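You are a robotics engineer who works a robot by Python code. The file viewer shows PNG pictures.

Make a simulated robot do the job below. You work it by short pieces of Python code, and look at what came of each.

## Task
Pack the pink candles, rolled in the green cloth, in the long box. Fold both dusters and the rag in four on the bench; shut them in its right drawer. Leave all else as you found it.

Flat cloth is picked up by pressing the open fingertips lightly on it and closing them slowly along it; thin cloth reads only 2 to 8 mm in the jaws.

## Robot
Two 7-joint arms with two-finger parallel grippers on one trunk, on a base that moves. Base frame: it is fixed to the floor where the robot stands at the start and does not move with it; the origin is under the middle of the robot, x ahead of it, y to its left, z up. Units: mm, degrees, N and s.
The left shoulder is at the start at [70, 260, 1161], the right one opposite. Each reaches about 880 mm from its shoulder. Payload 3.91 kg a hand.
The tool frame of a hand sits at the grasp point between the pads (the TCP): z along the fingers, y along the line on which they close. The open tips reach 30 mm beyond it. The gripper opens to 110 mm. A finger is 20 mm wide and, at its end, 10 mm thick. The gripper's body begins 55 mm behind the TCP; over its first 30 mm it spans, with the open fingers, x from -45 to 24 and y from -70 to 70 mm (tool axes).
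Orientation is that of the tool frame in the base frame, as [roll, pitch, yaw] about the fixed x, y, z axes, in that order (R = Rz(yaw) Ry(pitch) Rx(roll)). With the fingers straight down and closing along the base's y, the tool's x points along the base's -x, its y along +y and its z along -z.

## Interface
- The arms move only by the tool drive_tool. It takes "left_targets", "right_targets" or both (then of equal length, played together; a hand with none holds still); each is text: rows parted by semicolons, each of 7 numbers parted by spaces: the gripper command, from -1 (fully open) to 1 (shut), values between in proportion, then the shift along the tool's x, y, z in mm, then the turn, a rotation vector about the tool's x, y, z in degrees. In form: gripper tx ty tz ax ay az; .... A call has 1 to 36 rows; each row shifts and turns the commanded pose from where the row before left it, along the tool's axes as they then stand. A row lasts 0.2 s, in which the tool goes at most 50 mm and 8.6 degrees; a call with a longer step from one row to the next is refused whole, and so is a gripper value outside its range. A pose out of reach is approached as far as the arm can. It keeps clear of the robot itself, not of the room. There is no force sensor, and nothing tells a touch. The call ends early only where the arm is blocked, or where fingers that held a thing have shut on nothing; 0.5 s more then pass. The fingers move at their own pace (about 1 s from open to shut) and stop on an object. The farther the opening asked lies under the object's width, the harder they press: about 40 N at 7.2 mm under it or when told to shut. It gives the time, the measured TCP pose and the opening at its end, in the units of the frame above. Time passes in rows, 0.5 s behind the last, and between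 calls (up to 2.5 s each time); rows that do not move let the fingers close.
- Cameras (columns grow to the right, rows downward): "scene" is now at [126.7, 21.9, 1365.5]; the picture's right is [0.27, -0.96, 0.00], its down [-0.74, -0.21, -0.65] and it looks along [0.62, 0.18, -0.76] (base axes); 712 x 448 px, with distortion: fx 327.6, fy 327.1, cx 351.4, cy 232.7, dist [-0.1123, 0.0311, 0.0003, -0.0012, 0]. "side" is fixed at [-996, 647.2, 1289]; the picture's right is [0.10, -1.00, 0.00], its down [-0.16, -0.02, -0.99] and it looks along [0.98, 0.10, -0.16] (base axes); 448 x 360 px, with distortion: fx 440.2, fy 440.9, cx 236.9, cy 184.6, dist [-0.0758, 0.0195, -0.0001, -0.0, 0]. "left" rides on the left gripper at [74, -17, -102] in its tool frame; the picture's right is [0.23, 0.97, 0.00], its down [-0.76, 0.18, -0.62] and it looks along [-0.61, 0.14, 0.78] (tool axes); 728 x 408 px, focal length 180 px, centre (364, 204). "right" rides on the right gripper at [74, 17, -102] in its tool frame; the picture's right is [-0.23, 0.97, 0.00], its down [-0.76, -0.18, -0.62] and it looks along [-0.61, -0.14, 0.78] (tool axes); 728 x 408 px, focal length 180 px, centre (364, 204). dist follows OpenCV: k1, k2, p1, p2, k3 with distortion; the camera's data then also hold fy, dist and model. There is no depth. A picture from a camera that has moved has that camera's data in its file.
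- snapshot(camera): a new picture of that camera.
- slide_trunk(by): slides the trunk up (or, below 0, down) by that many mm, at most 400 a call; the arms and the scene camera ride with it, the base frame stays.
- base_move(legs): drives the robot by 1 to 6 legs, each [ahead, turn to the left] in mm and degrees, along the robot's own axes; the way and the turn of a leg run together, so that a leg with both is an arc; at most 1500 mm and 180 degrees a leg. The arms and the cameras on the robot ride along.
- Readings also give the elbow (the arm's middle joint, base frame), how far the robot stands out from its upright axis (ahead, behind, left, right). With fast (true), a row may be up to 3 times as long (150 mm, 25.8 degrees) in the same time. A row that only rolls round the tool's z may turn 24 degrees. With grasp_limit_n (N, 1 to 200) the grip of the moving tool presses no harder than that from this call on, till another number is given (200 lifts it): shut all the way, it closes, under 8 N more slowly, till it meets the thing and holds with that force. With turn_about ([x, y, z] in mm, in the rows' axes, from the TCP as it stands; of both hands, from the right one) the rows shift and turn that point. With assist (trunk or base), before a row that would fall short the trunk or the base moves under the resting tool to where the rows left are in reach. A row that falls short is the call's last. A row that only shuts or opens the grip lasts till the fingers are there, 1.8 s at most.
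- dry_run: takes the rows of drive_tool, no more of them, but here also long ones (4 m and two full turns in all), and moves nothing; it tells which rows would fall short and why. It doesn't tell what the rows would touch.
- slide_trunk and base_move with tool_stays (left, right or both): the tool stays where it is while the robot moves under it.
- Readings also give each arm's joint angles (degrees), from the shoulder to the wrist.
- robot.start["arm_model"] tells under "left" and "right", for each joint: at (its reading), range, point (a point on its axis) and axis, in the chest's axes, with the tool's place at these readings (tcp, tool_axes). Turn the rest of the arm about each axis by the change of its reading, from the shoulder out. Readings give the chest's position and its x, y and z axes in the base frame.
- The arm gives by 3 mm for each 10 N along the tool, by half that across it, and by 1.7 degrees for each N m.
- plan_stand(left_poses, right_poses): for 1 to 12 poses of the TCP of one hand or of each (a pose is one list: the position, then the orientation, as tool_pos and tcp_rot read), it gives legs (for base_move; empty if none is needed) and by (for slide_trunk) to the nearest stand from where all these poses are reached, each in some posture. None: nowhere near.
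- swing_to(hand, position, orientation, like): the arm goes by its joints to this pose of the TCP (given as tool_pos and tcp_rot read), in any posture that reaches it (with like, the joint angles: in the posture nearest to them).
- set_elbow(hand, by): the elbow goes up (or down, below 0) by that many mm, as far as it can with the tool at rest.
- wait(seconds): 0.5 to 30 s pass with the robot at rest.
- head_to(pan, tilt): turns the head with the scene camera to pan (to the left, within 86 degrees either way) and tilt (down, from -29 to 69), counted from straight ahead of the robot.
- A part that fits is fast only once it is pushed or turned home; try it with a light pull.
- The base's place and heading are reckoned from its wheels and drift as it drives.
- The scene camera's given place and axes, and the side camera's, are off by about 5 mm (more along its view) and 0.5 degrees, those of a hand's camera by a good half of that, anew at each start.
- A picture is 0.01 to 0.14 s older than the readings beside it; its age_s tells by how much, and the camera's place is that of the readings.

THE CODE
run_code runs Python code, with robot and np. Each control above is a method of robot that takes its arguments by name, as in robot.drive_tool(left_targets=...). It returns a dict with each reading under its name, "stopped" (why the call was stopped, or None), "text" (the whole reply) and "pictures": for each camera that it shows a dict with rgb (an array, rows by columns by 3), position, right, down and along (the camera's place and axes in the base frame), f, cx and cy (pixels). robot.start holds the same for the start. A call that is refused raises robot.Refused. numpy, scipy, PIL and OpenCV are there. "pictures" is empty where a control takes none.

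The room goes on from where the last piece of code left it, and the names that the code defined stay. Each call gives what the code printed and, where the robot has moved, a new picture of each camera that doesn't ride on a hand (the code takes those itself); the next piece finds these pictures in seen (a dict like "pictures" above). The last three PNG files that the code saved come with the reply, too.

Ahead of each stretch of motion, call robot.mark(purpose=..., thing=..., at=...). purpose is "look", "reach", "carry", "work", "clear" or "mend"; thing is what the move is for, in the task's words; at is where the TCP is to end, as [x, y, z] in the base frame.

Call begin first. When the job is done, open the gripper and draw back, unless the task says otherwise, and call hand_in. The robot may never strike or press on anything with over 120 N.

Request:
begin()

```text
The code runs in /workdir/runs/start0.
time_s: 0.0
left_tool_pos: [481.2, 346.7, 943.5]
left_tcp_rot: [-179.9, -0.1, 179.9]
left_finger_gap: 110.0
left_joint angles: [115.7, 46.9, -120.1, 112.9, -73.4, 11.8, 153.0]
left_elbow: [327.0, 518.0, 1268.0]
right_tool_pos: [381.8, -60.1, 1123.0]
right_tcp_rot: [180.0, 0.0, -179.9]
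right_finger_gap: 110.0
right_joint angles: [132.9, 11.8, -95.9, 118.3, -70.7, 38.0, -159.2]
right_elbow: [348.0, -308.0, 1415.0]
trunk travel left (down, up): [-671.0, 269.0]
robot x, y, heading: [2.0, -1.1, -0.2]
stands out: [530.0, 280.0, 600.0, 370.0]
chest position: [0.2, 0.2, 1161.3]
chest axes: [[1.0, 0.0, -0.0002], [0.0, 1.0, -0.0001], [0.0002, 0.0001, 1.0]]
head pan, tilt: [15.8, 49.8]
at 0 s; pictures: scene, side
```

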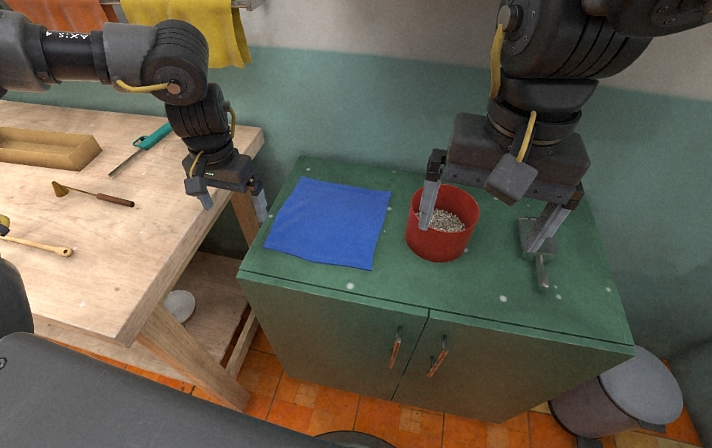

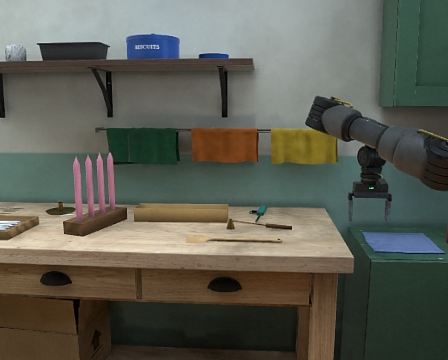

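```python
import cv2, json
from PIL import Image
print(robot.start.keys())
print(json.dumps(robot.start['arm_model'], default=str)[:4000])
print(robot.start['text'][:3000])
def save(p,name,s=2):
    im=Image.fromarray(p['rgb']); im=im.resize((im.width*s,im.height*s),Image.LANCZOS); im.save(name)
r=robot.snapshot(camera='side'); print(r.keys()); p=r['pictures']['side']; print({k:v for k,v in p.items() if k!='rgb'}); save(p,'side.png',4)
r=robot.snapshot(camera='left'); save(r['pictures']['left'],'left.png',2)
r=robot.snapshot(camera='right'); save(r['pictures']['right'],'right.png',2)
```

```text
dict_keys(['stopped', 'text', 'time_s', 'left_tool_pos', 'left_tcp_rot', 'left_finger_gap', 'left_joint angles', 'left_elbow', 'right_tool_pos', 'right_tcp_rot', 'right_finger_gap', 'right_joint angles', 'right_elbow', 'trunk travel left (down, up)', 'robot x, y, heading', 'stands out', 'chest position', 'chest axes', 'head pan, tilt', 'pictures', 'arm_model'])
{"left": {"at": [115.72, 46.9, -120.12, 112.88, -73.41, 11.83, 152.95], "range": [[-66.0, 170.0], [-23.0, 147.0], [-147.0, 147.0], [2.0, 144.0], [-84.0, 84.0], [-115.0, 115.0], [-172.0, 172.0]], "point": [[69.8, 187.6, 0.1], [69.8, 260.0, 0.1], [139.7, 342.9, 33.8], [327.1, 517.9, 106.9], [466.9, 339.4, 48.4], [481.0, 346.6, -27.5], [481.0, 346.5, -82.5]], "axis": [[0.0, -1.0, -0.0001], [-0.4341, -0.0001, 0.9008], [-0.6155, -0.7301, -0.2967], [0.0455, 0.343, -0.9382], [-0.873, -0.4429, -0.2042], [-0.4524, 0.8918, -0.0003], [0.0006, 0.0006, 1.0]], "slides": [false, false, false, false, false, false, false], "tcp": [480.9, 346.5, -217.5], "tool_axes": [[-1.0, 0.0026, 0.0006], [0.0026, 1.0, -0.0006], [-0.0006, -0.0006, -1.0]]}, "right": {"at": [132.9, 11.83, -95.91, 118.32, -70.7, 38.01, -159.17], "range": [[-66.0, 170.0], [-23.0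, 147.0], [-147.0, 147.0], [2.0, 144.0], [-84.0, 84.0], [-115.0, 115.0], [-172.0, 172.0]], "point": [[69.8, -188.0, 0.1], [69.8, -260.3, 0.0], [151.2, -283.6, 75.7], [347.9, -307.7, 254.1], [336.6, -77.6, 212.9], [381.3, -60.5, 151.8], [381.3, -60.5, 96.8]], "axis": [[0.0, -1.0, -0.0001], [0.6808, 0.0001, -0.7325], [0.7169, -0.2051, 0.6663], [-0.6617, 0.1007, 0.743], [0.7352, 0.2813, 0.6167], [-0.3573, 0.934, 0.0], [0.001, 0.0003, -1.0]], "slides": [false, false, false, false, false, false, false], "tcp": [381.4, -60.4, -38.2], "tool_axes": [[-1.0, -0.0019, -0.001], [-0.0019, 1.0, 0.0003], [0.001, 0.0003, -1.0]]}}
time_s: 0.0
left_tool_pos: [481.2, 346.7, 943.5]
left_tcp_rot: [-179.9, -0.1, 179.9]
left_finger_gap: 110.0
left_joint angles: [115.7, 46.9, -120.1, 112.9, -73.4, 11.8, 153.0]
left_elbow: [327.0, 518.0, 1268.0]
right_tool_pos: [381.8, -60.1, 1123.0]
right_tcp_rot: [180.0, 0.0, -179.9]
right_finger_gap: 110.0
right_joint angles: [132.9, 11.8, -95.9, 118.3, -70.7, 38.0, -159.2]
right_elbow: [348.0, -308.0, 1415.0]
trunk travel left (down, up): [-671.0, 269.0]
robot x, y, heading: [2.0, -1.1, -0.2]
stands out: [530.0, 280.0, 600.0, 370.0]
chest position: [0.2, 0.2, 1161.3]
chest axes: [[1.0, 0.0, -0.0002], [0.0, 1.0, -0.0001], [0.0002, 0.0001, 1.0]]
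head pan, tilt: [15.8, 49.8]
dict_keys(['stopped', 'text', 'taken', 'pictures'])
{'position': array([-996. ,  647.2, 1289. ]), 'right': array([ 0.0992, -0.9951,  0.    ]), 'down': array([-0.1618, -0.0161, -0.9867]), 'along': array([ 0.9818,  0.0979, -0.1626]), 'f': 440.2, 'cx': 236.9, 'cy': 184.6, 'fy': 440.9, 'dist': array([-0.0758,  0.0195, -0.0001, -0.    ,  0.    ]), 'model': 'radial', 'age_s': 0.093}
at 0 s; pictures: side.png, left.png, right.png
```

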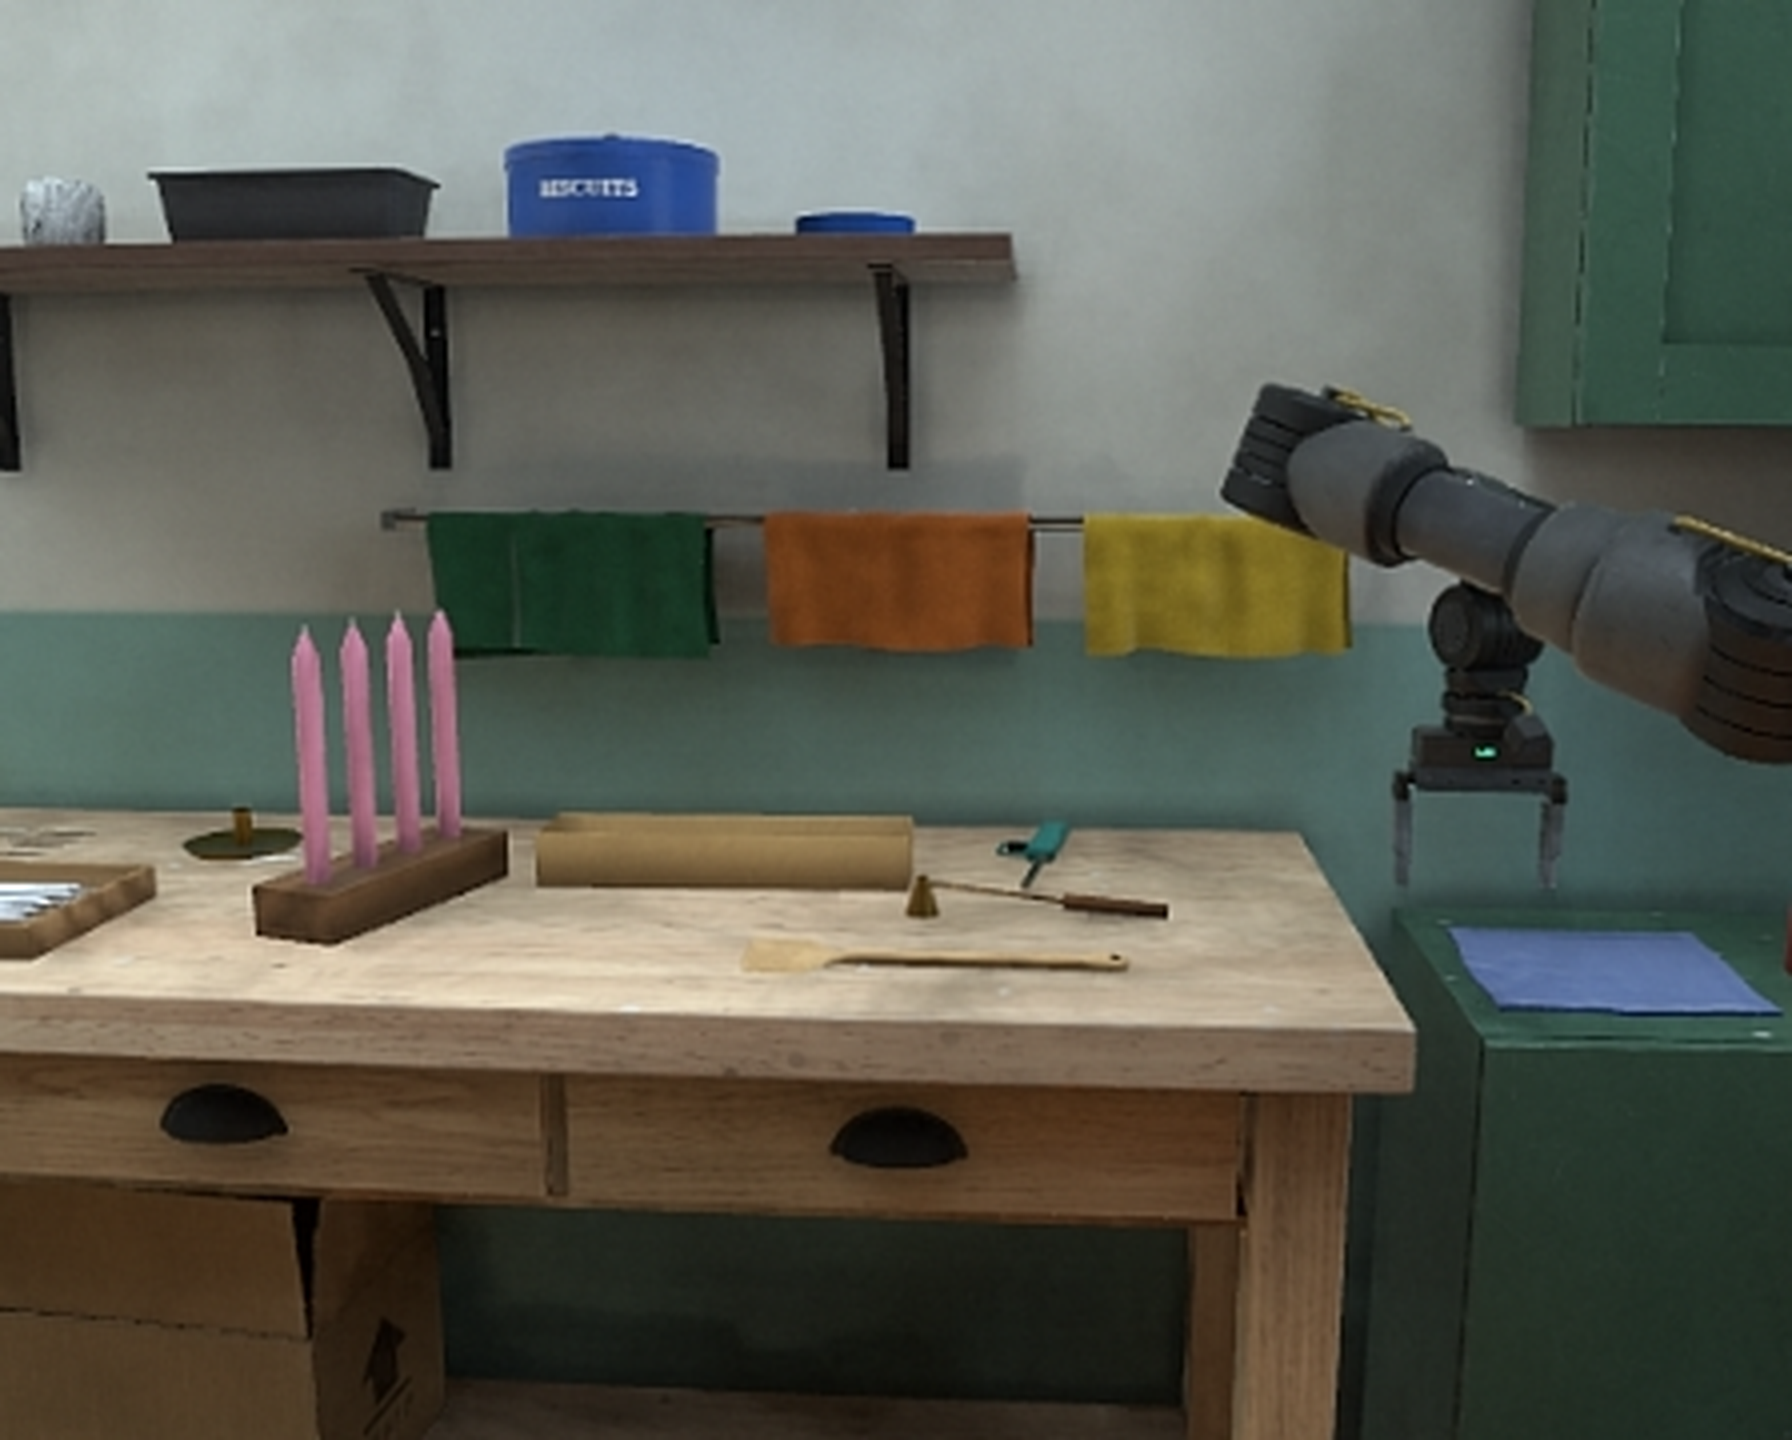

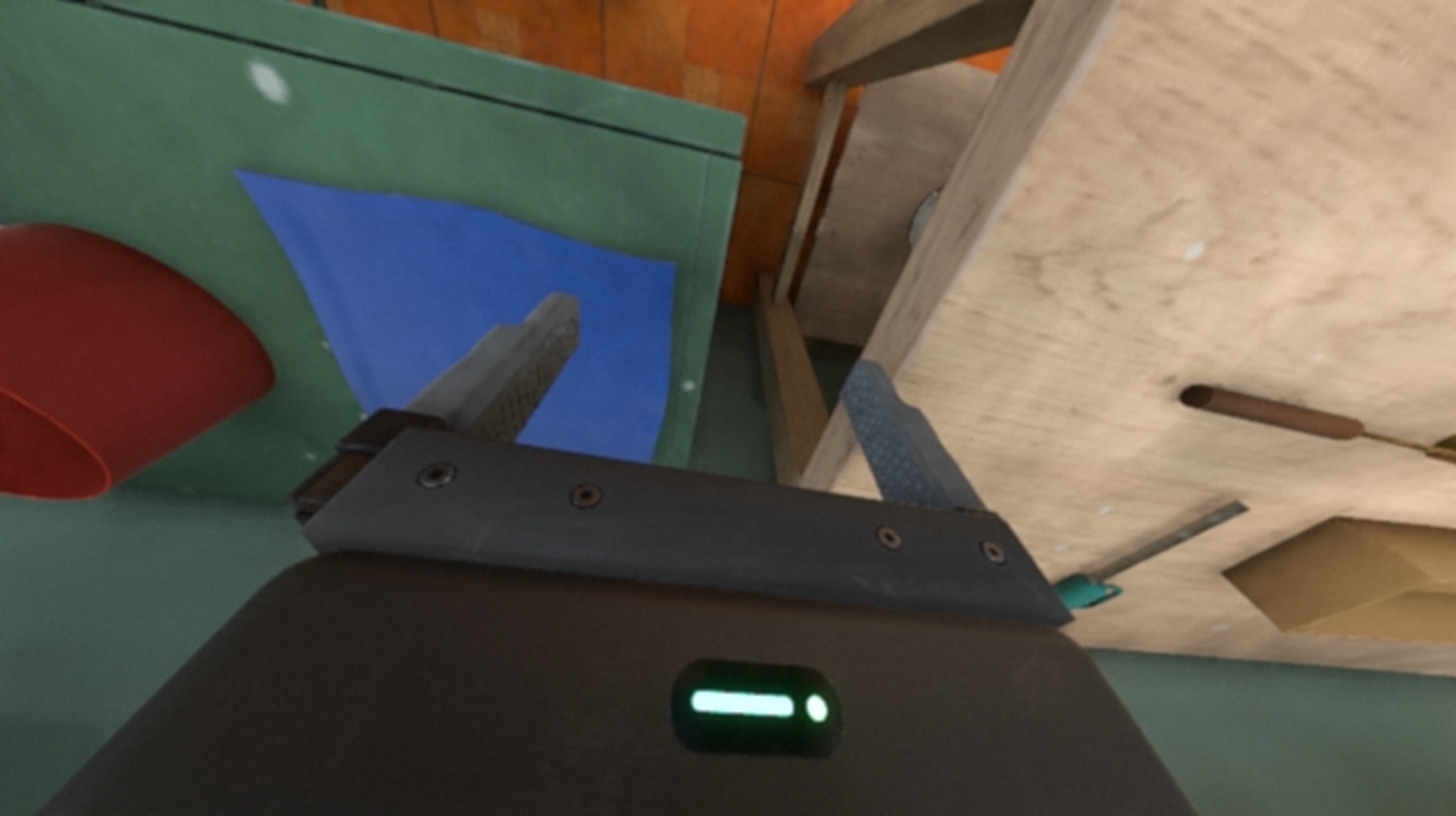

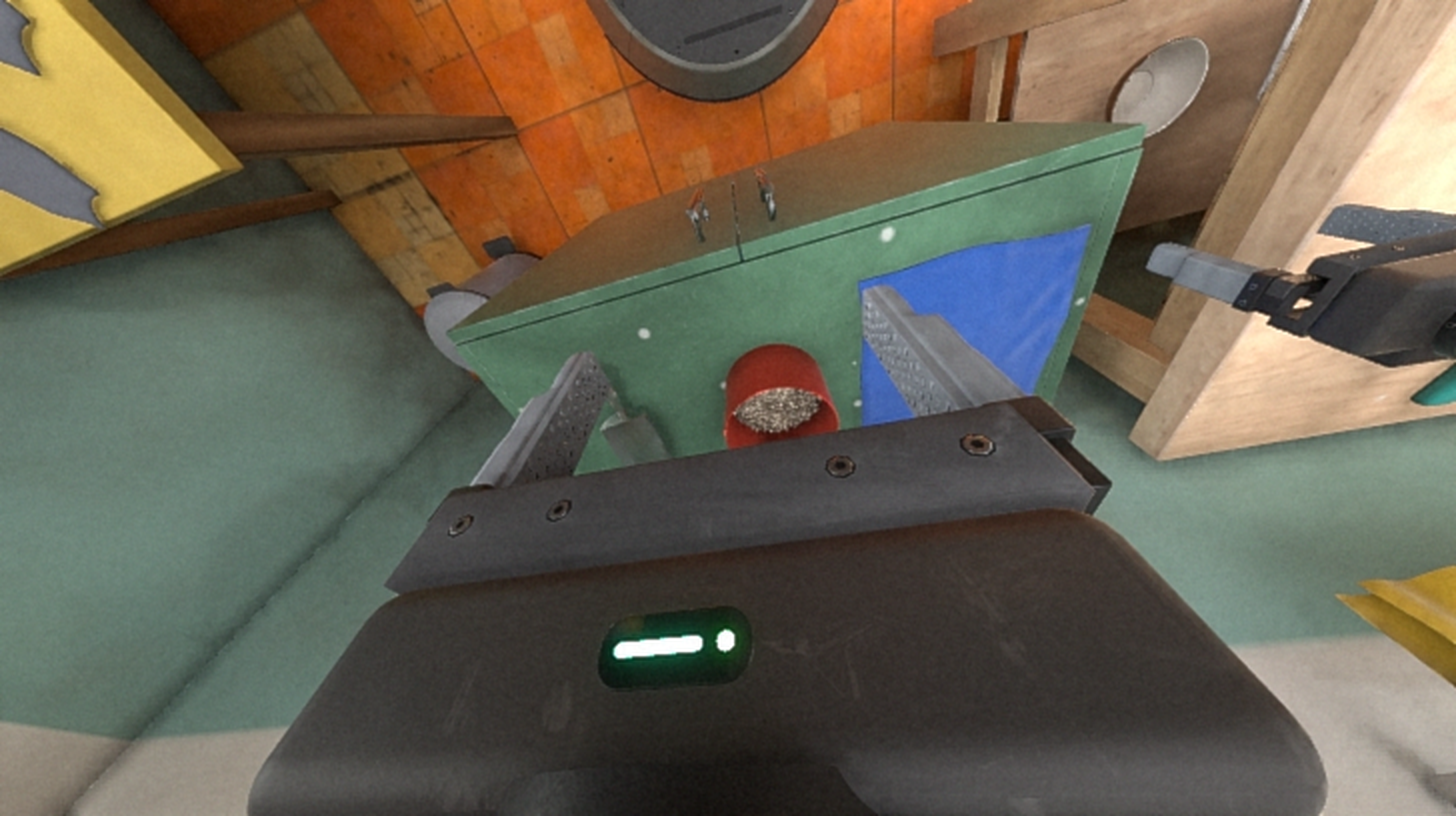

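```python
from scipy.spatial.transform import Rotation as Rot
def Kof(p):
    return np.array([[p['f'],0,p['cx']],[0,p.get('fy',p['f']),p['cy']],[0,0,1.]]), np.array(p.get('dist',np.zeros(5)),float)
def Rof(p): return np.array([p['right'],p['down'],p['along']],float)
def ray(p,u,v):
    K,d=Kof(p)
    xy=cv2.undistortPointsIter(np.array([[[u,v]]],float),K,d,None,None,(cv2.TERM_CRITERIA_COUNT|cv2.TERM_CRITERIA_EPS,100,1e-9))[0,0]
    w=Rof(p).T@np.array([xy[0],xy[1],1.]); return np.array(p['position'],float), w/np.linalg.norm(w)
def onz(p,u,v,z):
    o,w=ray(p,u,v); return o+w*(z-o[2])/w[2]
def onplane(p,u,v,ax,val):
    o,w=ray(p,u,v); return o+w*(val-o[ax])/w[ax]
def proj(p,X):
    X=np.atleast_2d(np.array(X,float)); K,d=Kof(p)
    c=(X-np.array(p['position']))@Rof(p).T
    uv,_=cv2.projectPoints(c.reshape(-1,1,3),np.zeros(3),np.zeros(3),K,d); return uv.reshape(-1,2)
def tri(*obs):
    A=np.zeros((3,3));b=np.zeros(3);R=[]
    for p,u,v in obs:
        o,w=ray(p,u,v);M=np.eye(3)-np.outer(w,w);A+=M;b+=M@o;R.append((o,M))
    X=np.linalg.solve(A,b); return X.round(1),[round(float(np.linalg.norm(M@(X-o))),1) for o,M in R]
def crop(p,name,box,s=4,grid=20):
    x0,y0,x1,y1=box
    im=cv2.resize(np.ascontiguousarray(p['rgb'][y0:y1,x0:x1]),None,fx=s,fy=s,interpolation=cv2.INTER_CUBIC)
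    if grid:
        for x in range((x0//grid+1)*grid,x1,grid):
            X=int((x-x0+.5)*s); cv2.line(im,(X,0),(X,8),(255,255,0),1); cv2.putText(im,str(x),(X-12,20),0,0.4,(255,255,0),1)
        for y in range((y0//grid+1)*grid,y1,grid):
            Y=int((y-y0+.5)*s); cv2.line(im,(0,Y),(8,Y),(255,255,0),1); cv2.putText(im,str(y),(10,Y+4),0,0.4,(255,255,0),1)
    Image.fromarray(im).save(name)
def snap(c): return robot.snapshot(camera=c)['pictures'][c]
S0=robot.start['pictures']['scene']; D0=snap('side'); L0=snap('left'); R0=snap('right')
robot.mark(purpose='look',thing='the bench',at=[481,347,943])
r=robot.head_to(pan=62,tilt=30)
S1=r['pictures']['scene']; save(S1,'s1.png',2)
print(r['text'])
```

```text
Traceback (most recent call last):
  File "code2", line 36, in <module>
    S1=r['pictures']['scene']; save(S1,'s1.png',2)
       ~~~~~~~~~~~~~^^^^^^^^^
KeyError: 'scene'
at 2 s; pictures: scene, side
```

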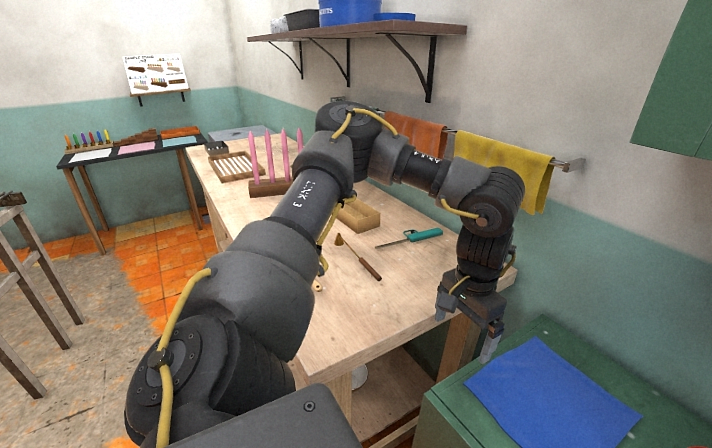

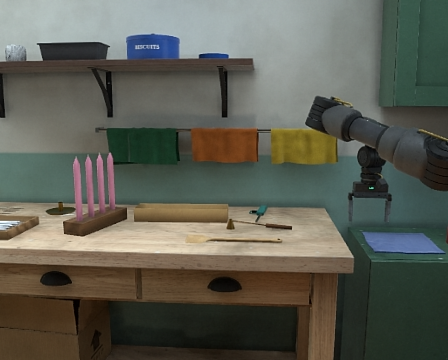

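```python
print(r['text'])
S1=snap('scene'); print({k:v for k,v in S1.items() if k!='rgb'})
crop(S1,'a.png',(0,0,356,260),5); crop(S1,'b.png',(300,60,712,448),4); crop(S0,'c.png',(0,0,420,330),4)
```

```text
time_s: 1.5
left_tool_pos: [481.2, 346.7, 943.5]
left_tcp_rot: [-179.9, -0.1, 179.8]
left_finger_gap: 110.0
left_joint angles: [115.7, 46.9, -120.1, 112.9, -73.4, 11.8, 153.0]
left_elbow: [327.0, 518.0, 1268.0]
right_tool_pos: [381.8, -60.1, 1123.0]
right_tcp_rot: [180.0, 0.0, -179.9]
right_finger_gap: 110.0
right_joint angles: [132.9, 11.8, -95.9, 118.3, -70.7, 38.0, -159.2]
right_elbow: [348.0, -308.0, 1415.0]
trunk travel left (down, up): [-671.0, 269.0]
robot x, y, heading: [2.0, -1.1, -0.2]
stands out: [530.0, 280.0, 600.0, 370.0]
chest position: [0.2, 0.2, 1161.3]
chest axes: [[1.0, 0.0, -0.0002], [0.0, 1.0, -0.0002], [0.0002, 0.0002, 1.0]]
head pan, tilt: [61.9, 30.0]
{'position': array([  94.3,   82.9, 1395.5]), 'right': array([ 8.823e-01, -4.707e-01, -1.000e-04]), 'down': array([-0.2358, -0.4419, -0.8655]), 'along': array([ 0.4074,  0.7637, -0.5008]), 'f': 327.6, 'cx': 351.4, 'cy': 232.7, 'fy': 327.1, 'dist': array([-0.1123,  0.0311,  0.0003, -0.0012,  0.    ]), 'model': 'radial', 'age_s': 0.062}
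at 2 s; pictures: a.png, b.png, c.png
```

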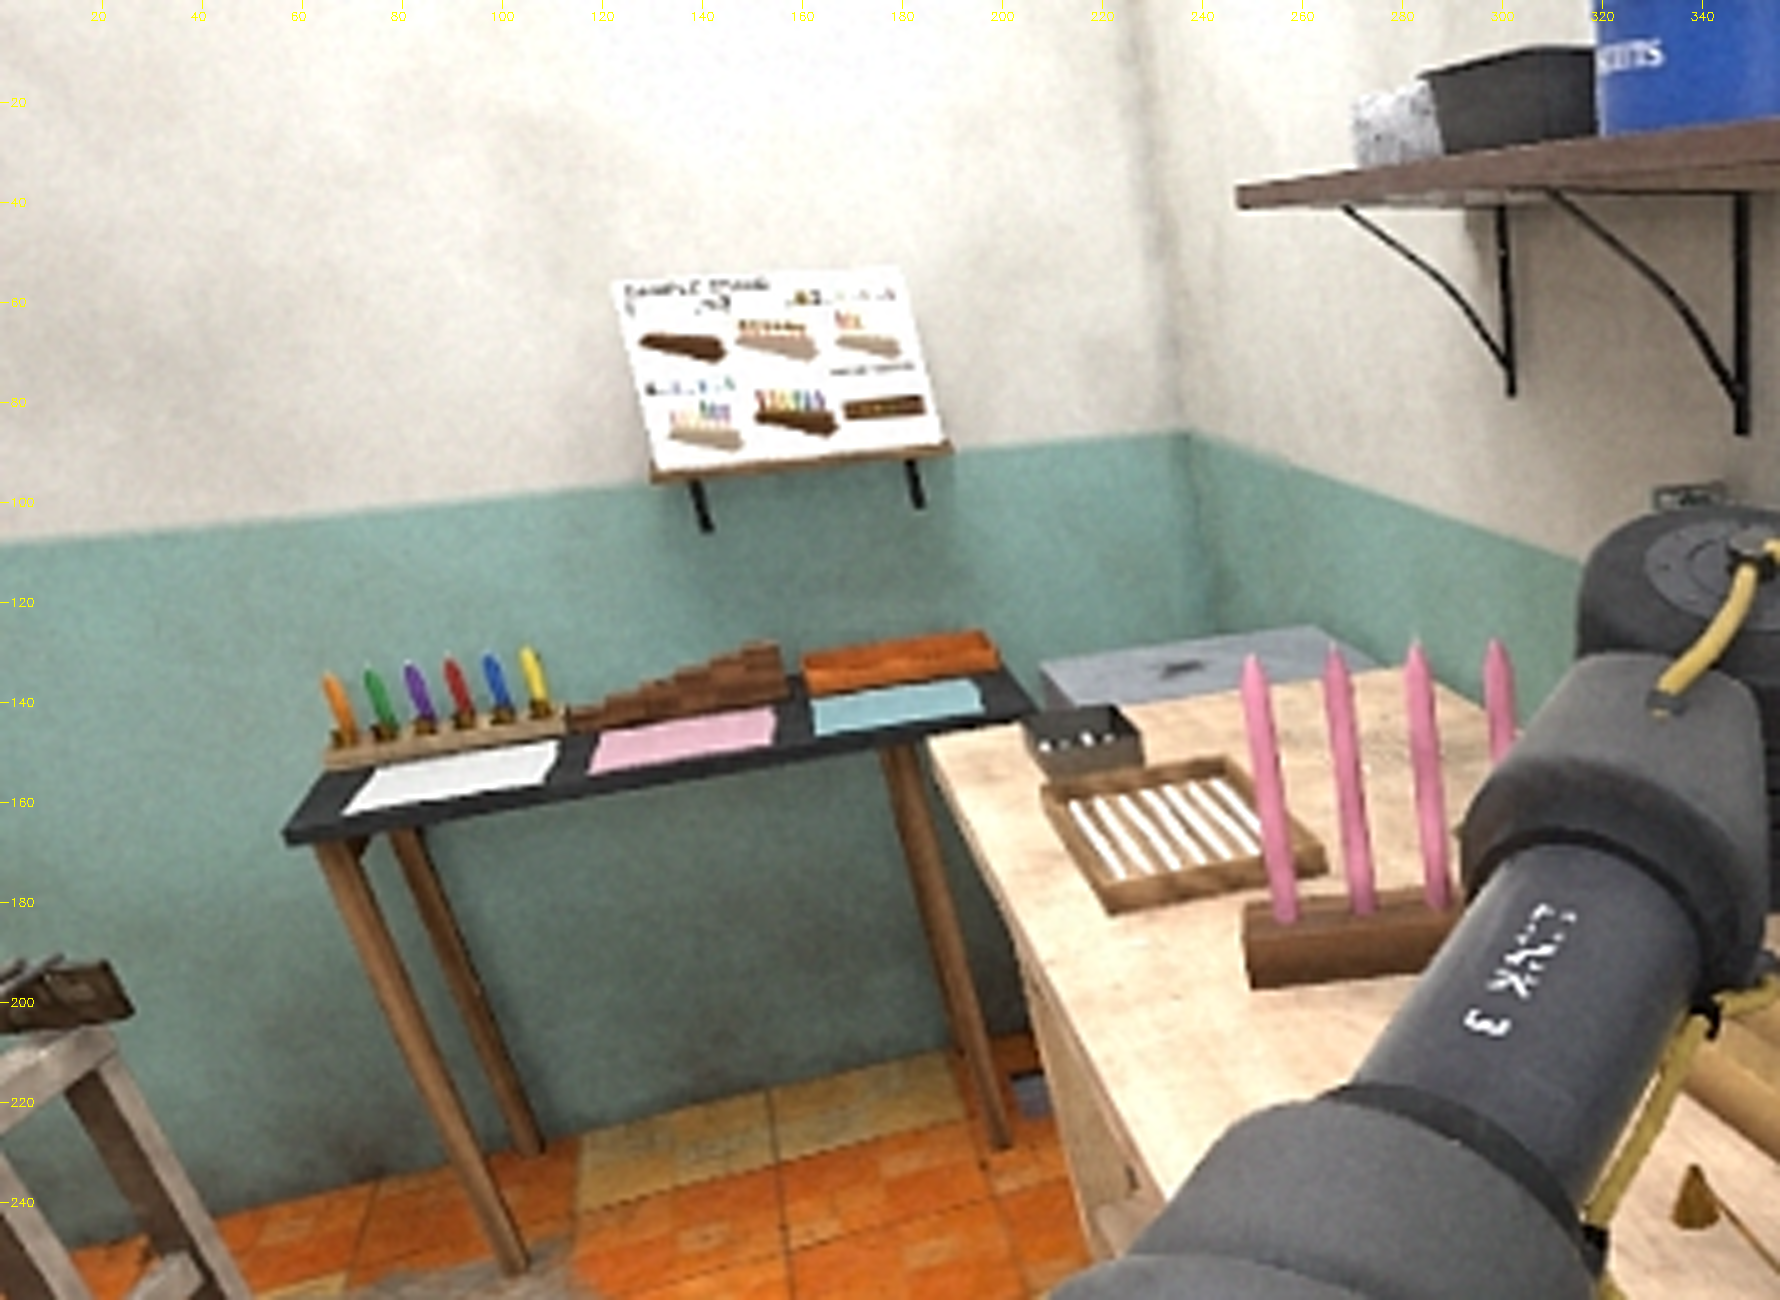

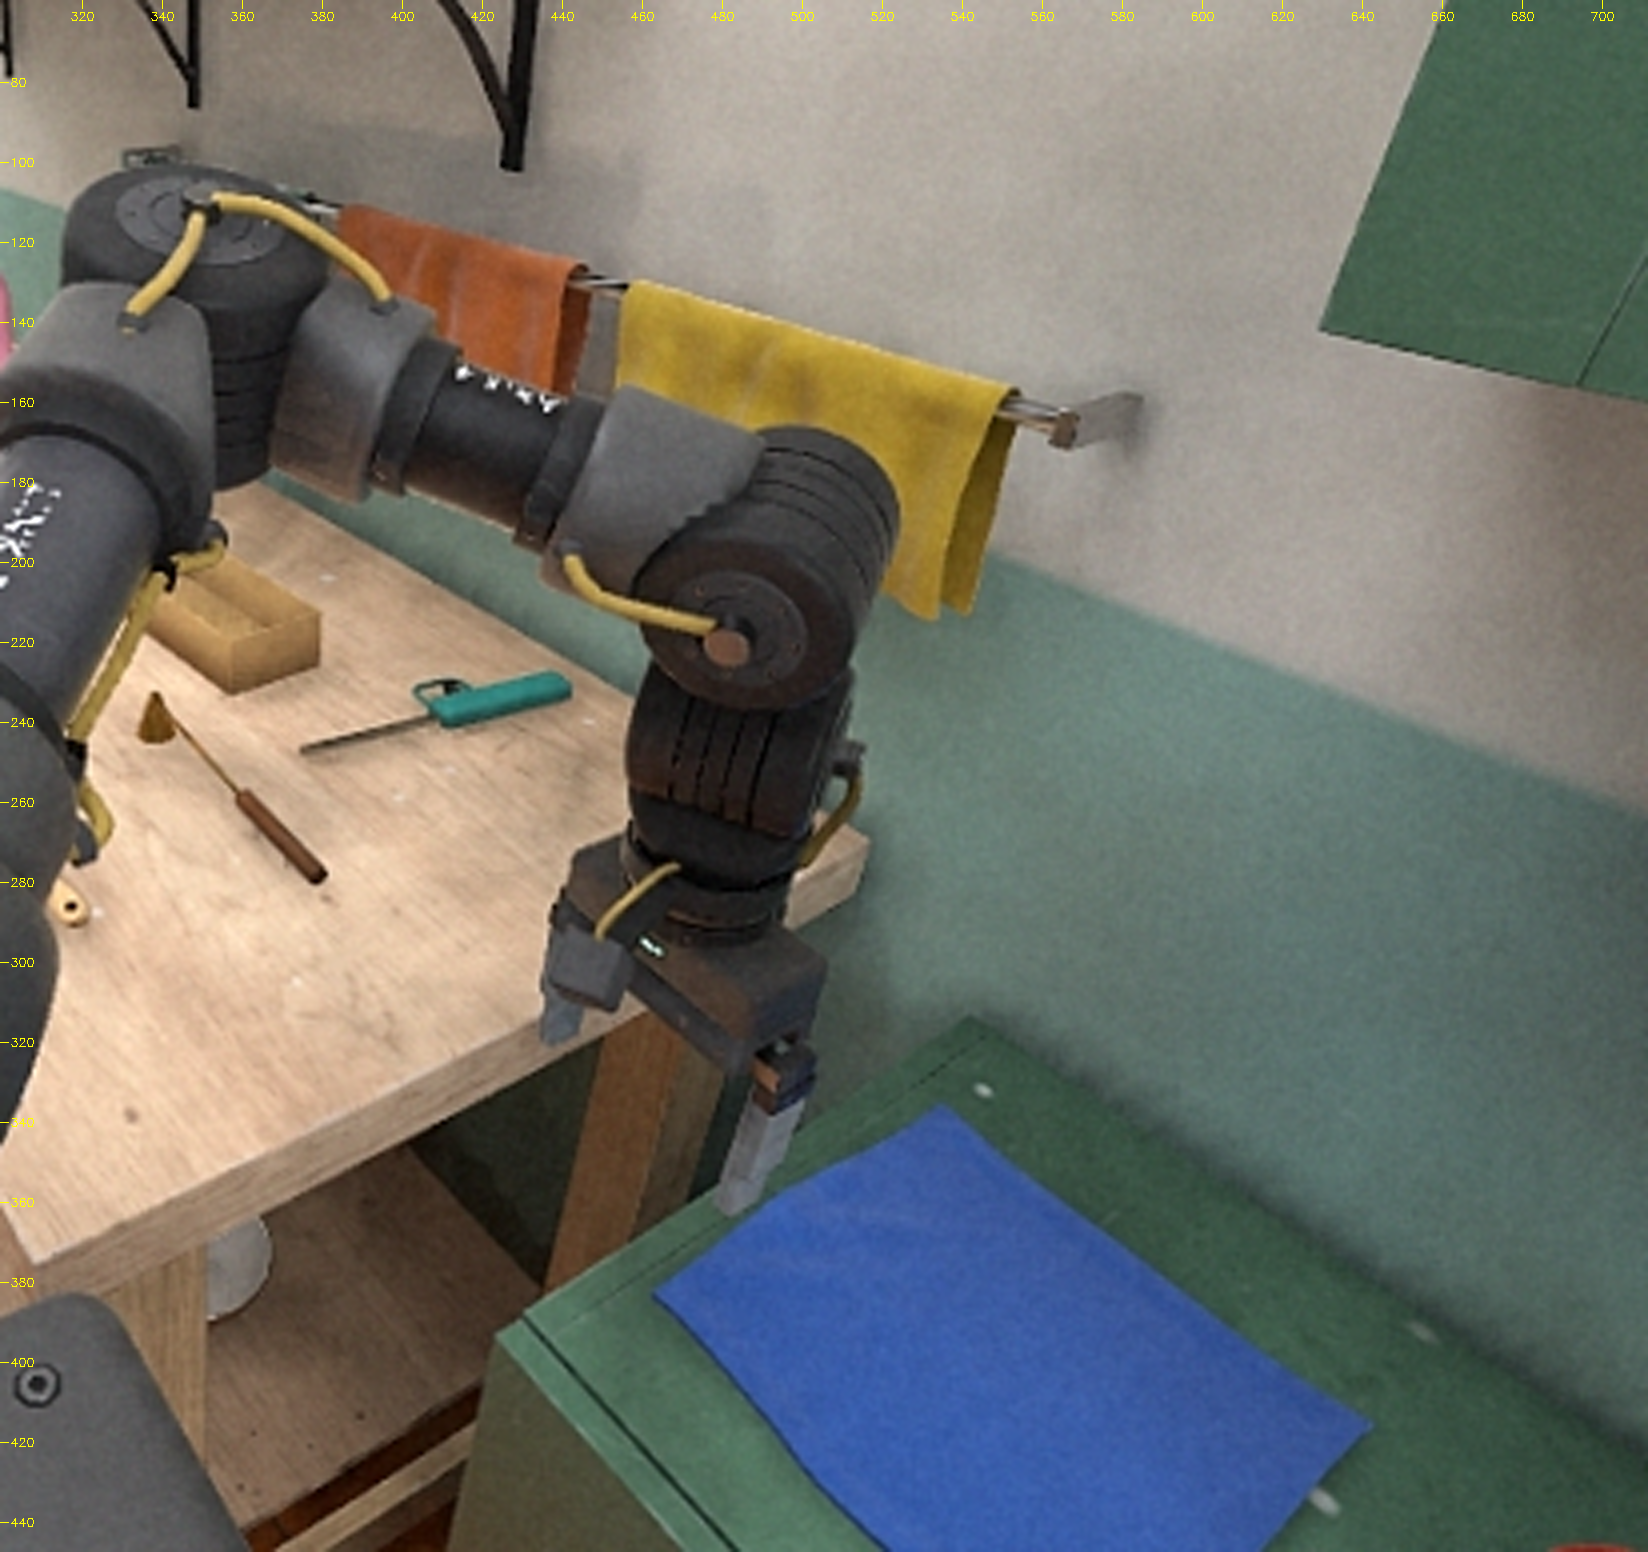

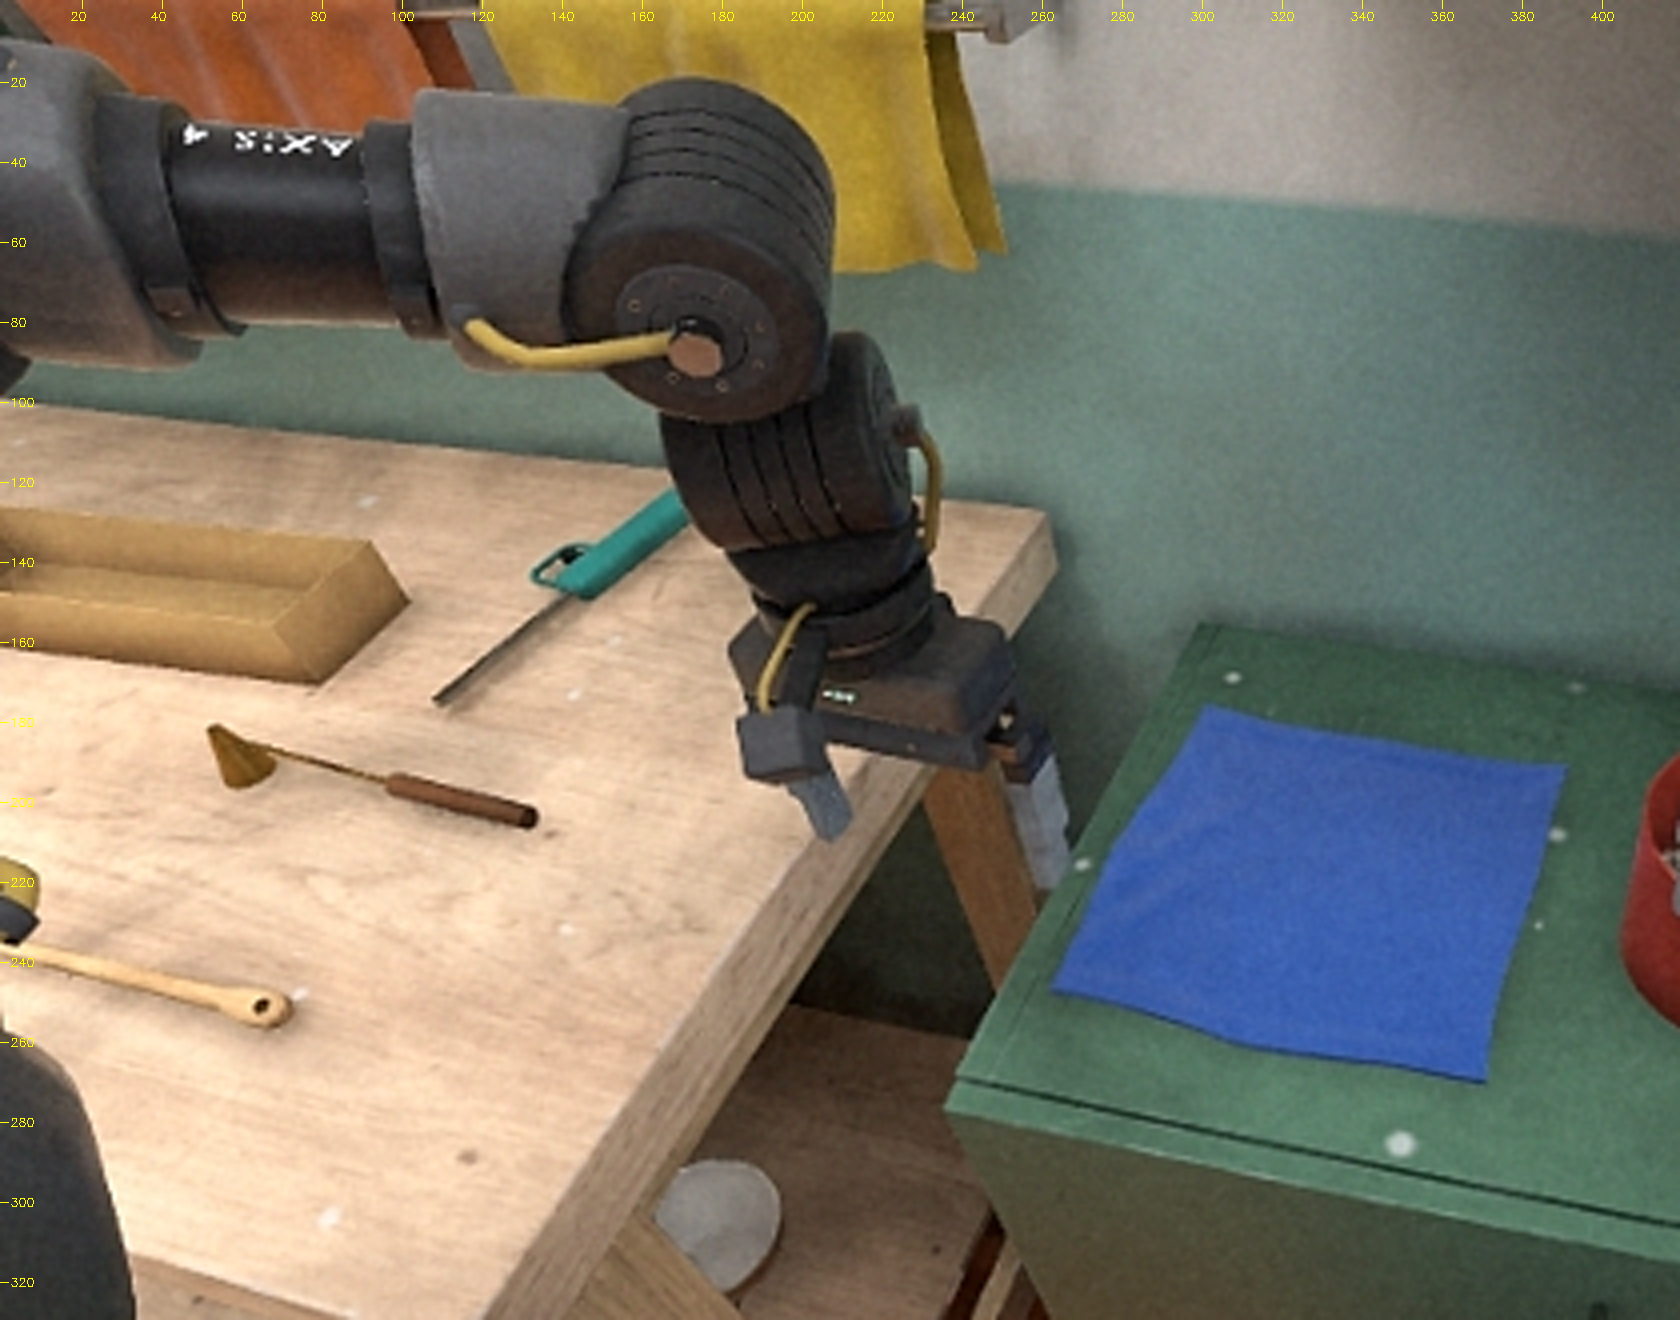

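```python
def d4(X,Y): return (D0,X/4-.5+0.125,Y/4-.5+0.125)
def b4(X,Y): return (S1,300+X/4-.5,60+Y/4-.5)
def c4(X,Y): return (S0,X/4-.5,Y/4-.5)
def a5(X,Y): return (S1,X/5-.5,Y/5-.5)
def l2(X,Y): return (L0,X/2-.25,Y/2-.25)
def r2(X,Y): return (R0,X/2-.25,Y/2-.25)
print('bench FR',tri(d4(1415,1028),b4(35,1265)))
print('bench BR',tri(d4(1302,832),b4(868,838),c4(1046,511),r2(1162,459)))
print('rag BL',tri(d4(1447,927),b4(942,1103),c4(1207,705)))
print('rag BR',tri(d4(1692,932),b4(1373,1425),c4(1567,766)))
print('rag FR',tri(d4(1783,1012),c4(1487,1082),l2(235,170),r2(859,281)))
print('rag FL',tri(d4(1500,1005),b4(653,1296),c4(1053,990),l2(676,263),r2(1091,224)))
print('cab FL',tri(d4(1482,1047),b4(495,1335),c4(945,1105),l2(746,116),r2(1145,125)))
print('cab BL',tri(d4(1395,908),b4(970,1015),c4(1200,623)))
print('box bfr',tri(d4(912,890),b4(233,694),c4(318,684)))
print('box tfr',tri(d4(913,835),b4(228,650),c4(275,628)))
print('box tbr',tri(d4(913,817),b4(320,612),c4(370,541)))
print('snuffer end',tri(d4(1167,911),b4(320,877),c4(533,817),l2(1188,396)))
print('snuffer tip',tri(d4(922,876),b4(157,692),c4(214,727)))
print('spat hole',tri(d4(1114,958),b4(71,906),c4(262,1005)))
print('candle1',tri(d4(305,628),a5(1251,655)))
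print('candle2',tri(d4(352,622),a5(1333,648)))
print('candle3',tri(d4(399,614),a5(1414,644)))
print('candle4',tri(d4(440,610),a5(1495,640)))
print('candle1 base',tri(d4(318,884),a5(1287,921)))
print('candle2 base',tri(d4(365,868),a5(1363,912)))
print('candle3 base',tri(d4(408,852),a5(1438,905)))
print('yellow top left',tri(d4(1085,515),b4(630,283)))
print('orange top right',tri(d4(1030,513),b4(587,266)))
print('orange top left',tri(d4(766,513),b4(343,207)))
print('yellow bot right front',tri(d4(1343,652),b4(937,620),c4(977,270)))
print('yellow bot right back',tri(d4(1353,646),b4(972,613),c4(1008,253)))
print('shelf front right bottom', tri(d4(1012,262),(S1,441,28)))
print('upper cab corner', tri(d4(1516,427),b4(1320,330)))
```

```text
bench FR (array([198.3, 439.8, 893.1]), [0.7, 0.7])
bench BR (array([793.8, 461.7, 895.1]), [7.6, 10.6, 2.3, 13.4])
rag BL (array([710.6, 325.4, 827.3]), [0.9, 5.4, 5.4])
rag BR (array([712. ,  91.2, 829.7]), [3.6, 5.7, 3.2])
rag FR (array([484.7,  77.7, 818.1]), [3.1, 6.0, 0.9, 9.4])
rag FL (array([478.6, 317.1, 818.2]), [5.9, 9.3, 2.6, 4.2, 12.0])
cab FL (array([402. , 344.1, 806.4]), [7.5, 9.8, 3.7, 6.6, 12.6])
cab BL (array([793.9, 364. , 824.2]), [0.6, 5.6, 5.3])
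box bfr (array([518.3, 829.7, 897.9]), [4.7, 3.4, 5.7])
box tfr (array([513.7, 825.9, 943.9]), [10.2, 7.1, 8.0])
box tbr (array([601.6, 838.2, 944.9]), [6.5, 5.4, 7.8])
snuffer end (array([460.7, 605.7, 895.5]), [8.4, 8.8, 2.7, 10.1])
snuffer tip (array([447. , 812.2, 927.9]), [5.4, 4.0, 6.7])
spat hole (array([310.3, 648.8, 902.2]), [3.9, 4.5, 6.3])
candle1 (array([ 327.1, 1292.1, 1144.8]), [6.8, 6.8])
candle2 (array([ 383.5, 1278.2, 1144.9]), [6.1, 6.1])
candle3 (array([ 438.5, 1260.5, 1145.6]), [7.0, 7.0])
candle4 (array([ 495.5, 1246.7, 1144.3]), [6.6, 6.6])
candle1 base (array([ 326.9, 1293.9,  938.2]), [4.8, 4.8])
candle2 base (array([ 383.1, 1278.6,  939.2]), [4.1, 4.1])
candle3 base (array([ 439.1, 1263.5,  940.1]), [4.6, 4.6])
yellow top left (array([ 714.6,  684.8, 1221.9]), [5.3, 5.3])
orange top right (array([ 727.8,  738.4, 1222. ]), [6.4, 6.4])
orange top left (array([ 703.4,  994.7, 1222.1]), [6.4, 6.4])
yellow bot right front (array([ 729.5,  432.2, 1090.1]), [6.2, 3.6, 6.7])
yellow bot right back (array([ 743.9,  421.2, 1094.8]), [5.9, 4.1, 7.5])
shelf front right bottom (array([ 692.3,  756.1, 1455. ]), [8.2, 8.2])
upper cab corner (array([ 662.5,  289.1, 1301.1]), [11.2, 11.2])
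at 2 s; pictures: none, as the robot has not moved
```

```python
def topview(p,z,xr,yr,res=1.0,grid=50,T=None):
    # image: up = +x, left = +y
    xs=np.arange(xr[1],xr[0],-res); ys=np.arange(yr[1],yr[0],-res)
    X,Y=np.meshgrid(xs,ys,indexing='ij'); P=np.stack([X,Y,np.full_like(X,z)],-1).reshape(-1,3).astype(float)
    if T is not None: P=P@T[:3,:3].T+T[:3,3]
    K,d=Kof(p); c=(P-np.array(p['position']))@Rof(p).T
    ok=c[:,2]>1; zz=np.where(ok,c[:,2],1); x=c[:,0]/zz; y=c[:,1]/zz; r2_=x*x+y*y
    f=1+d[0]*r2_+d[1]*r2_**2
    u=K[0,0]*(x*f+2*d[2]*x*y+d[3]*(r2_+2*x*x))+K[0,2]; v=K[1,1]*(y*f+d[2]*(r2_+2*y*y)+2*d[3]*x*y)+K[1,2]
    u[~ok]=-10; v[~ok]=-10
    im=cv2.remap(p['rgb'],u.reshape(X.shape).astype(np.float32),v.reshape(X.shape).astype(np.float32),cv2.INTER_CUBIC)
    if grid:
        ov=im.copy()
        for x in range(int(np.ceil(xr[0]/grid))*grid,int(xr[1]),grid):
            r_=int(round((xr[1]-x)/res)); cv2.line(ov,(0,r_),(im.shape[1],r_),(0,255,255),1)
        for y in range(int(np.ceil(yr[0]/grid))*grid,int(yr[1]),grid):
            c_=int(round((yr[1]-y)/res)); cv2.line(ov,(c_,0),(c_,im.shape[0]),(0,255,255),1)
        im=cv2.addWeighted(ov,0.25,im,0.75,0)
        for x in range(int(np.ceil(xr[0]/grid))*grid,int(xr[1]),grid):
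            r_=int(round((xr[1]-x)/res)); cv2.putText(im,str(x),(2,r_-2),0,0.45,(255,255,0),1)
        for y in range(int(np.ceil(yr[0]/grid))*grid,int(yr[1]),grid):
            c_=int(round((yr[1]-y)/res)); cv2.putText(im,str(y),(c_+2,14),0,0.45,(255,255,0),1)
    return im
def sv(im,n): Image.fromarray(im).save(n)
sv(topview(D0,895,(100,850),(0,1700),1.0,100),'a.png')
sv(topview(S1,895,(-100,850),(0,2400),1.4,100),'b.png')
sv(topview(S1,0,(-1500,900),(-200,3200),2.0,200),'c.png')
```

```text
at 2 s; pictures: a.png, b.png, c.png
```

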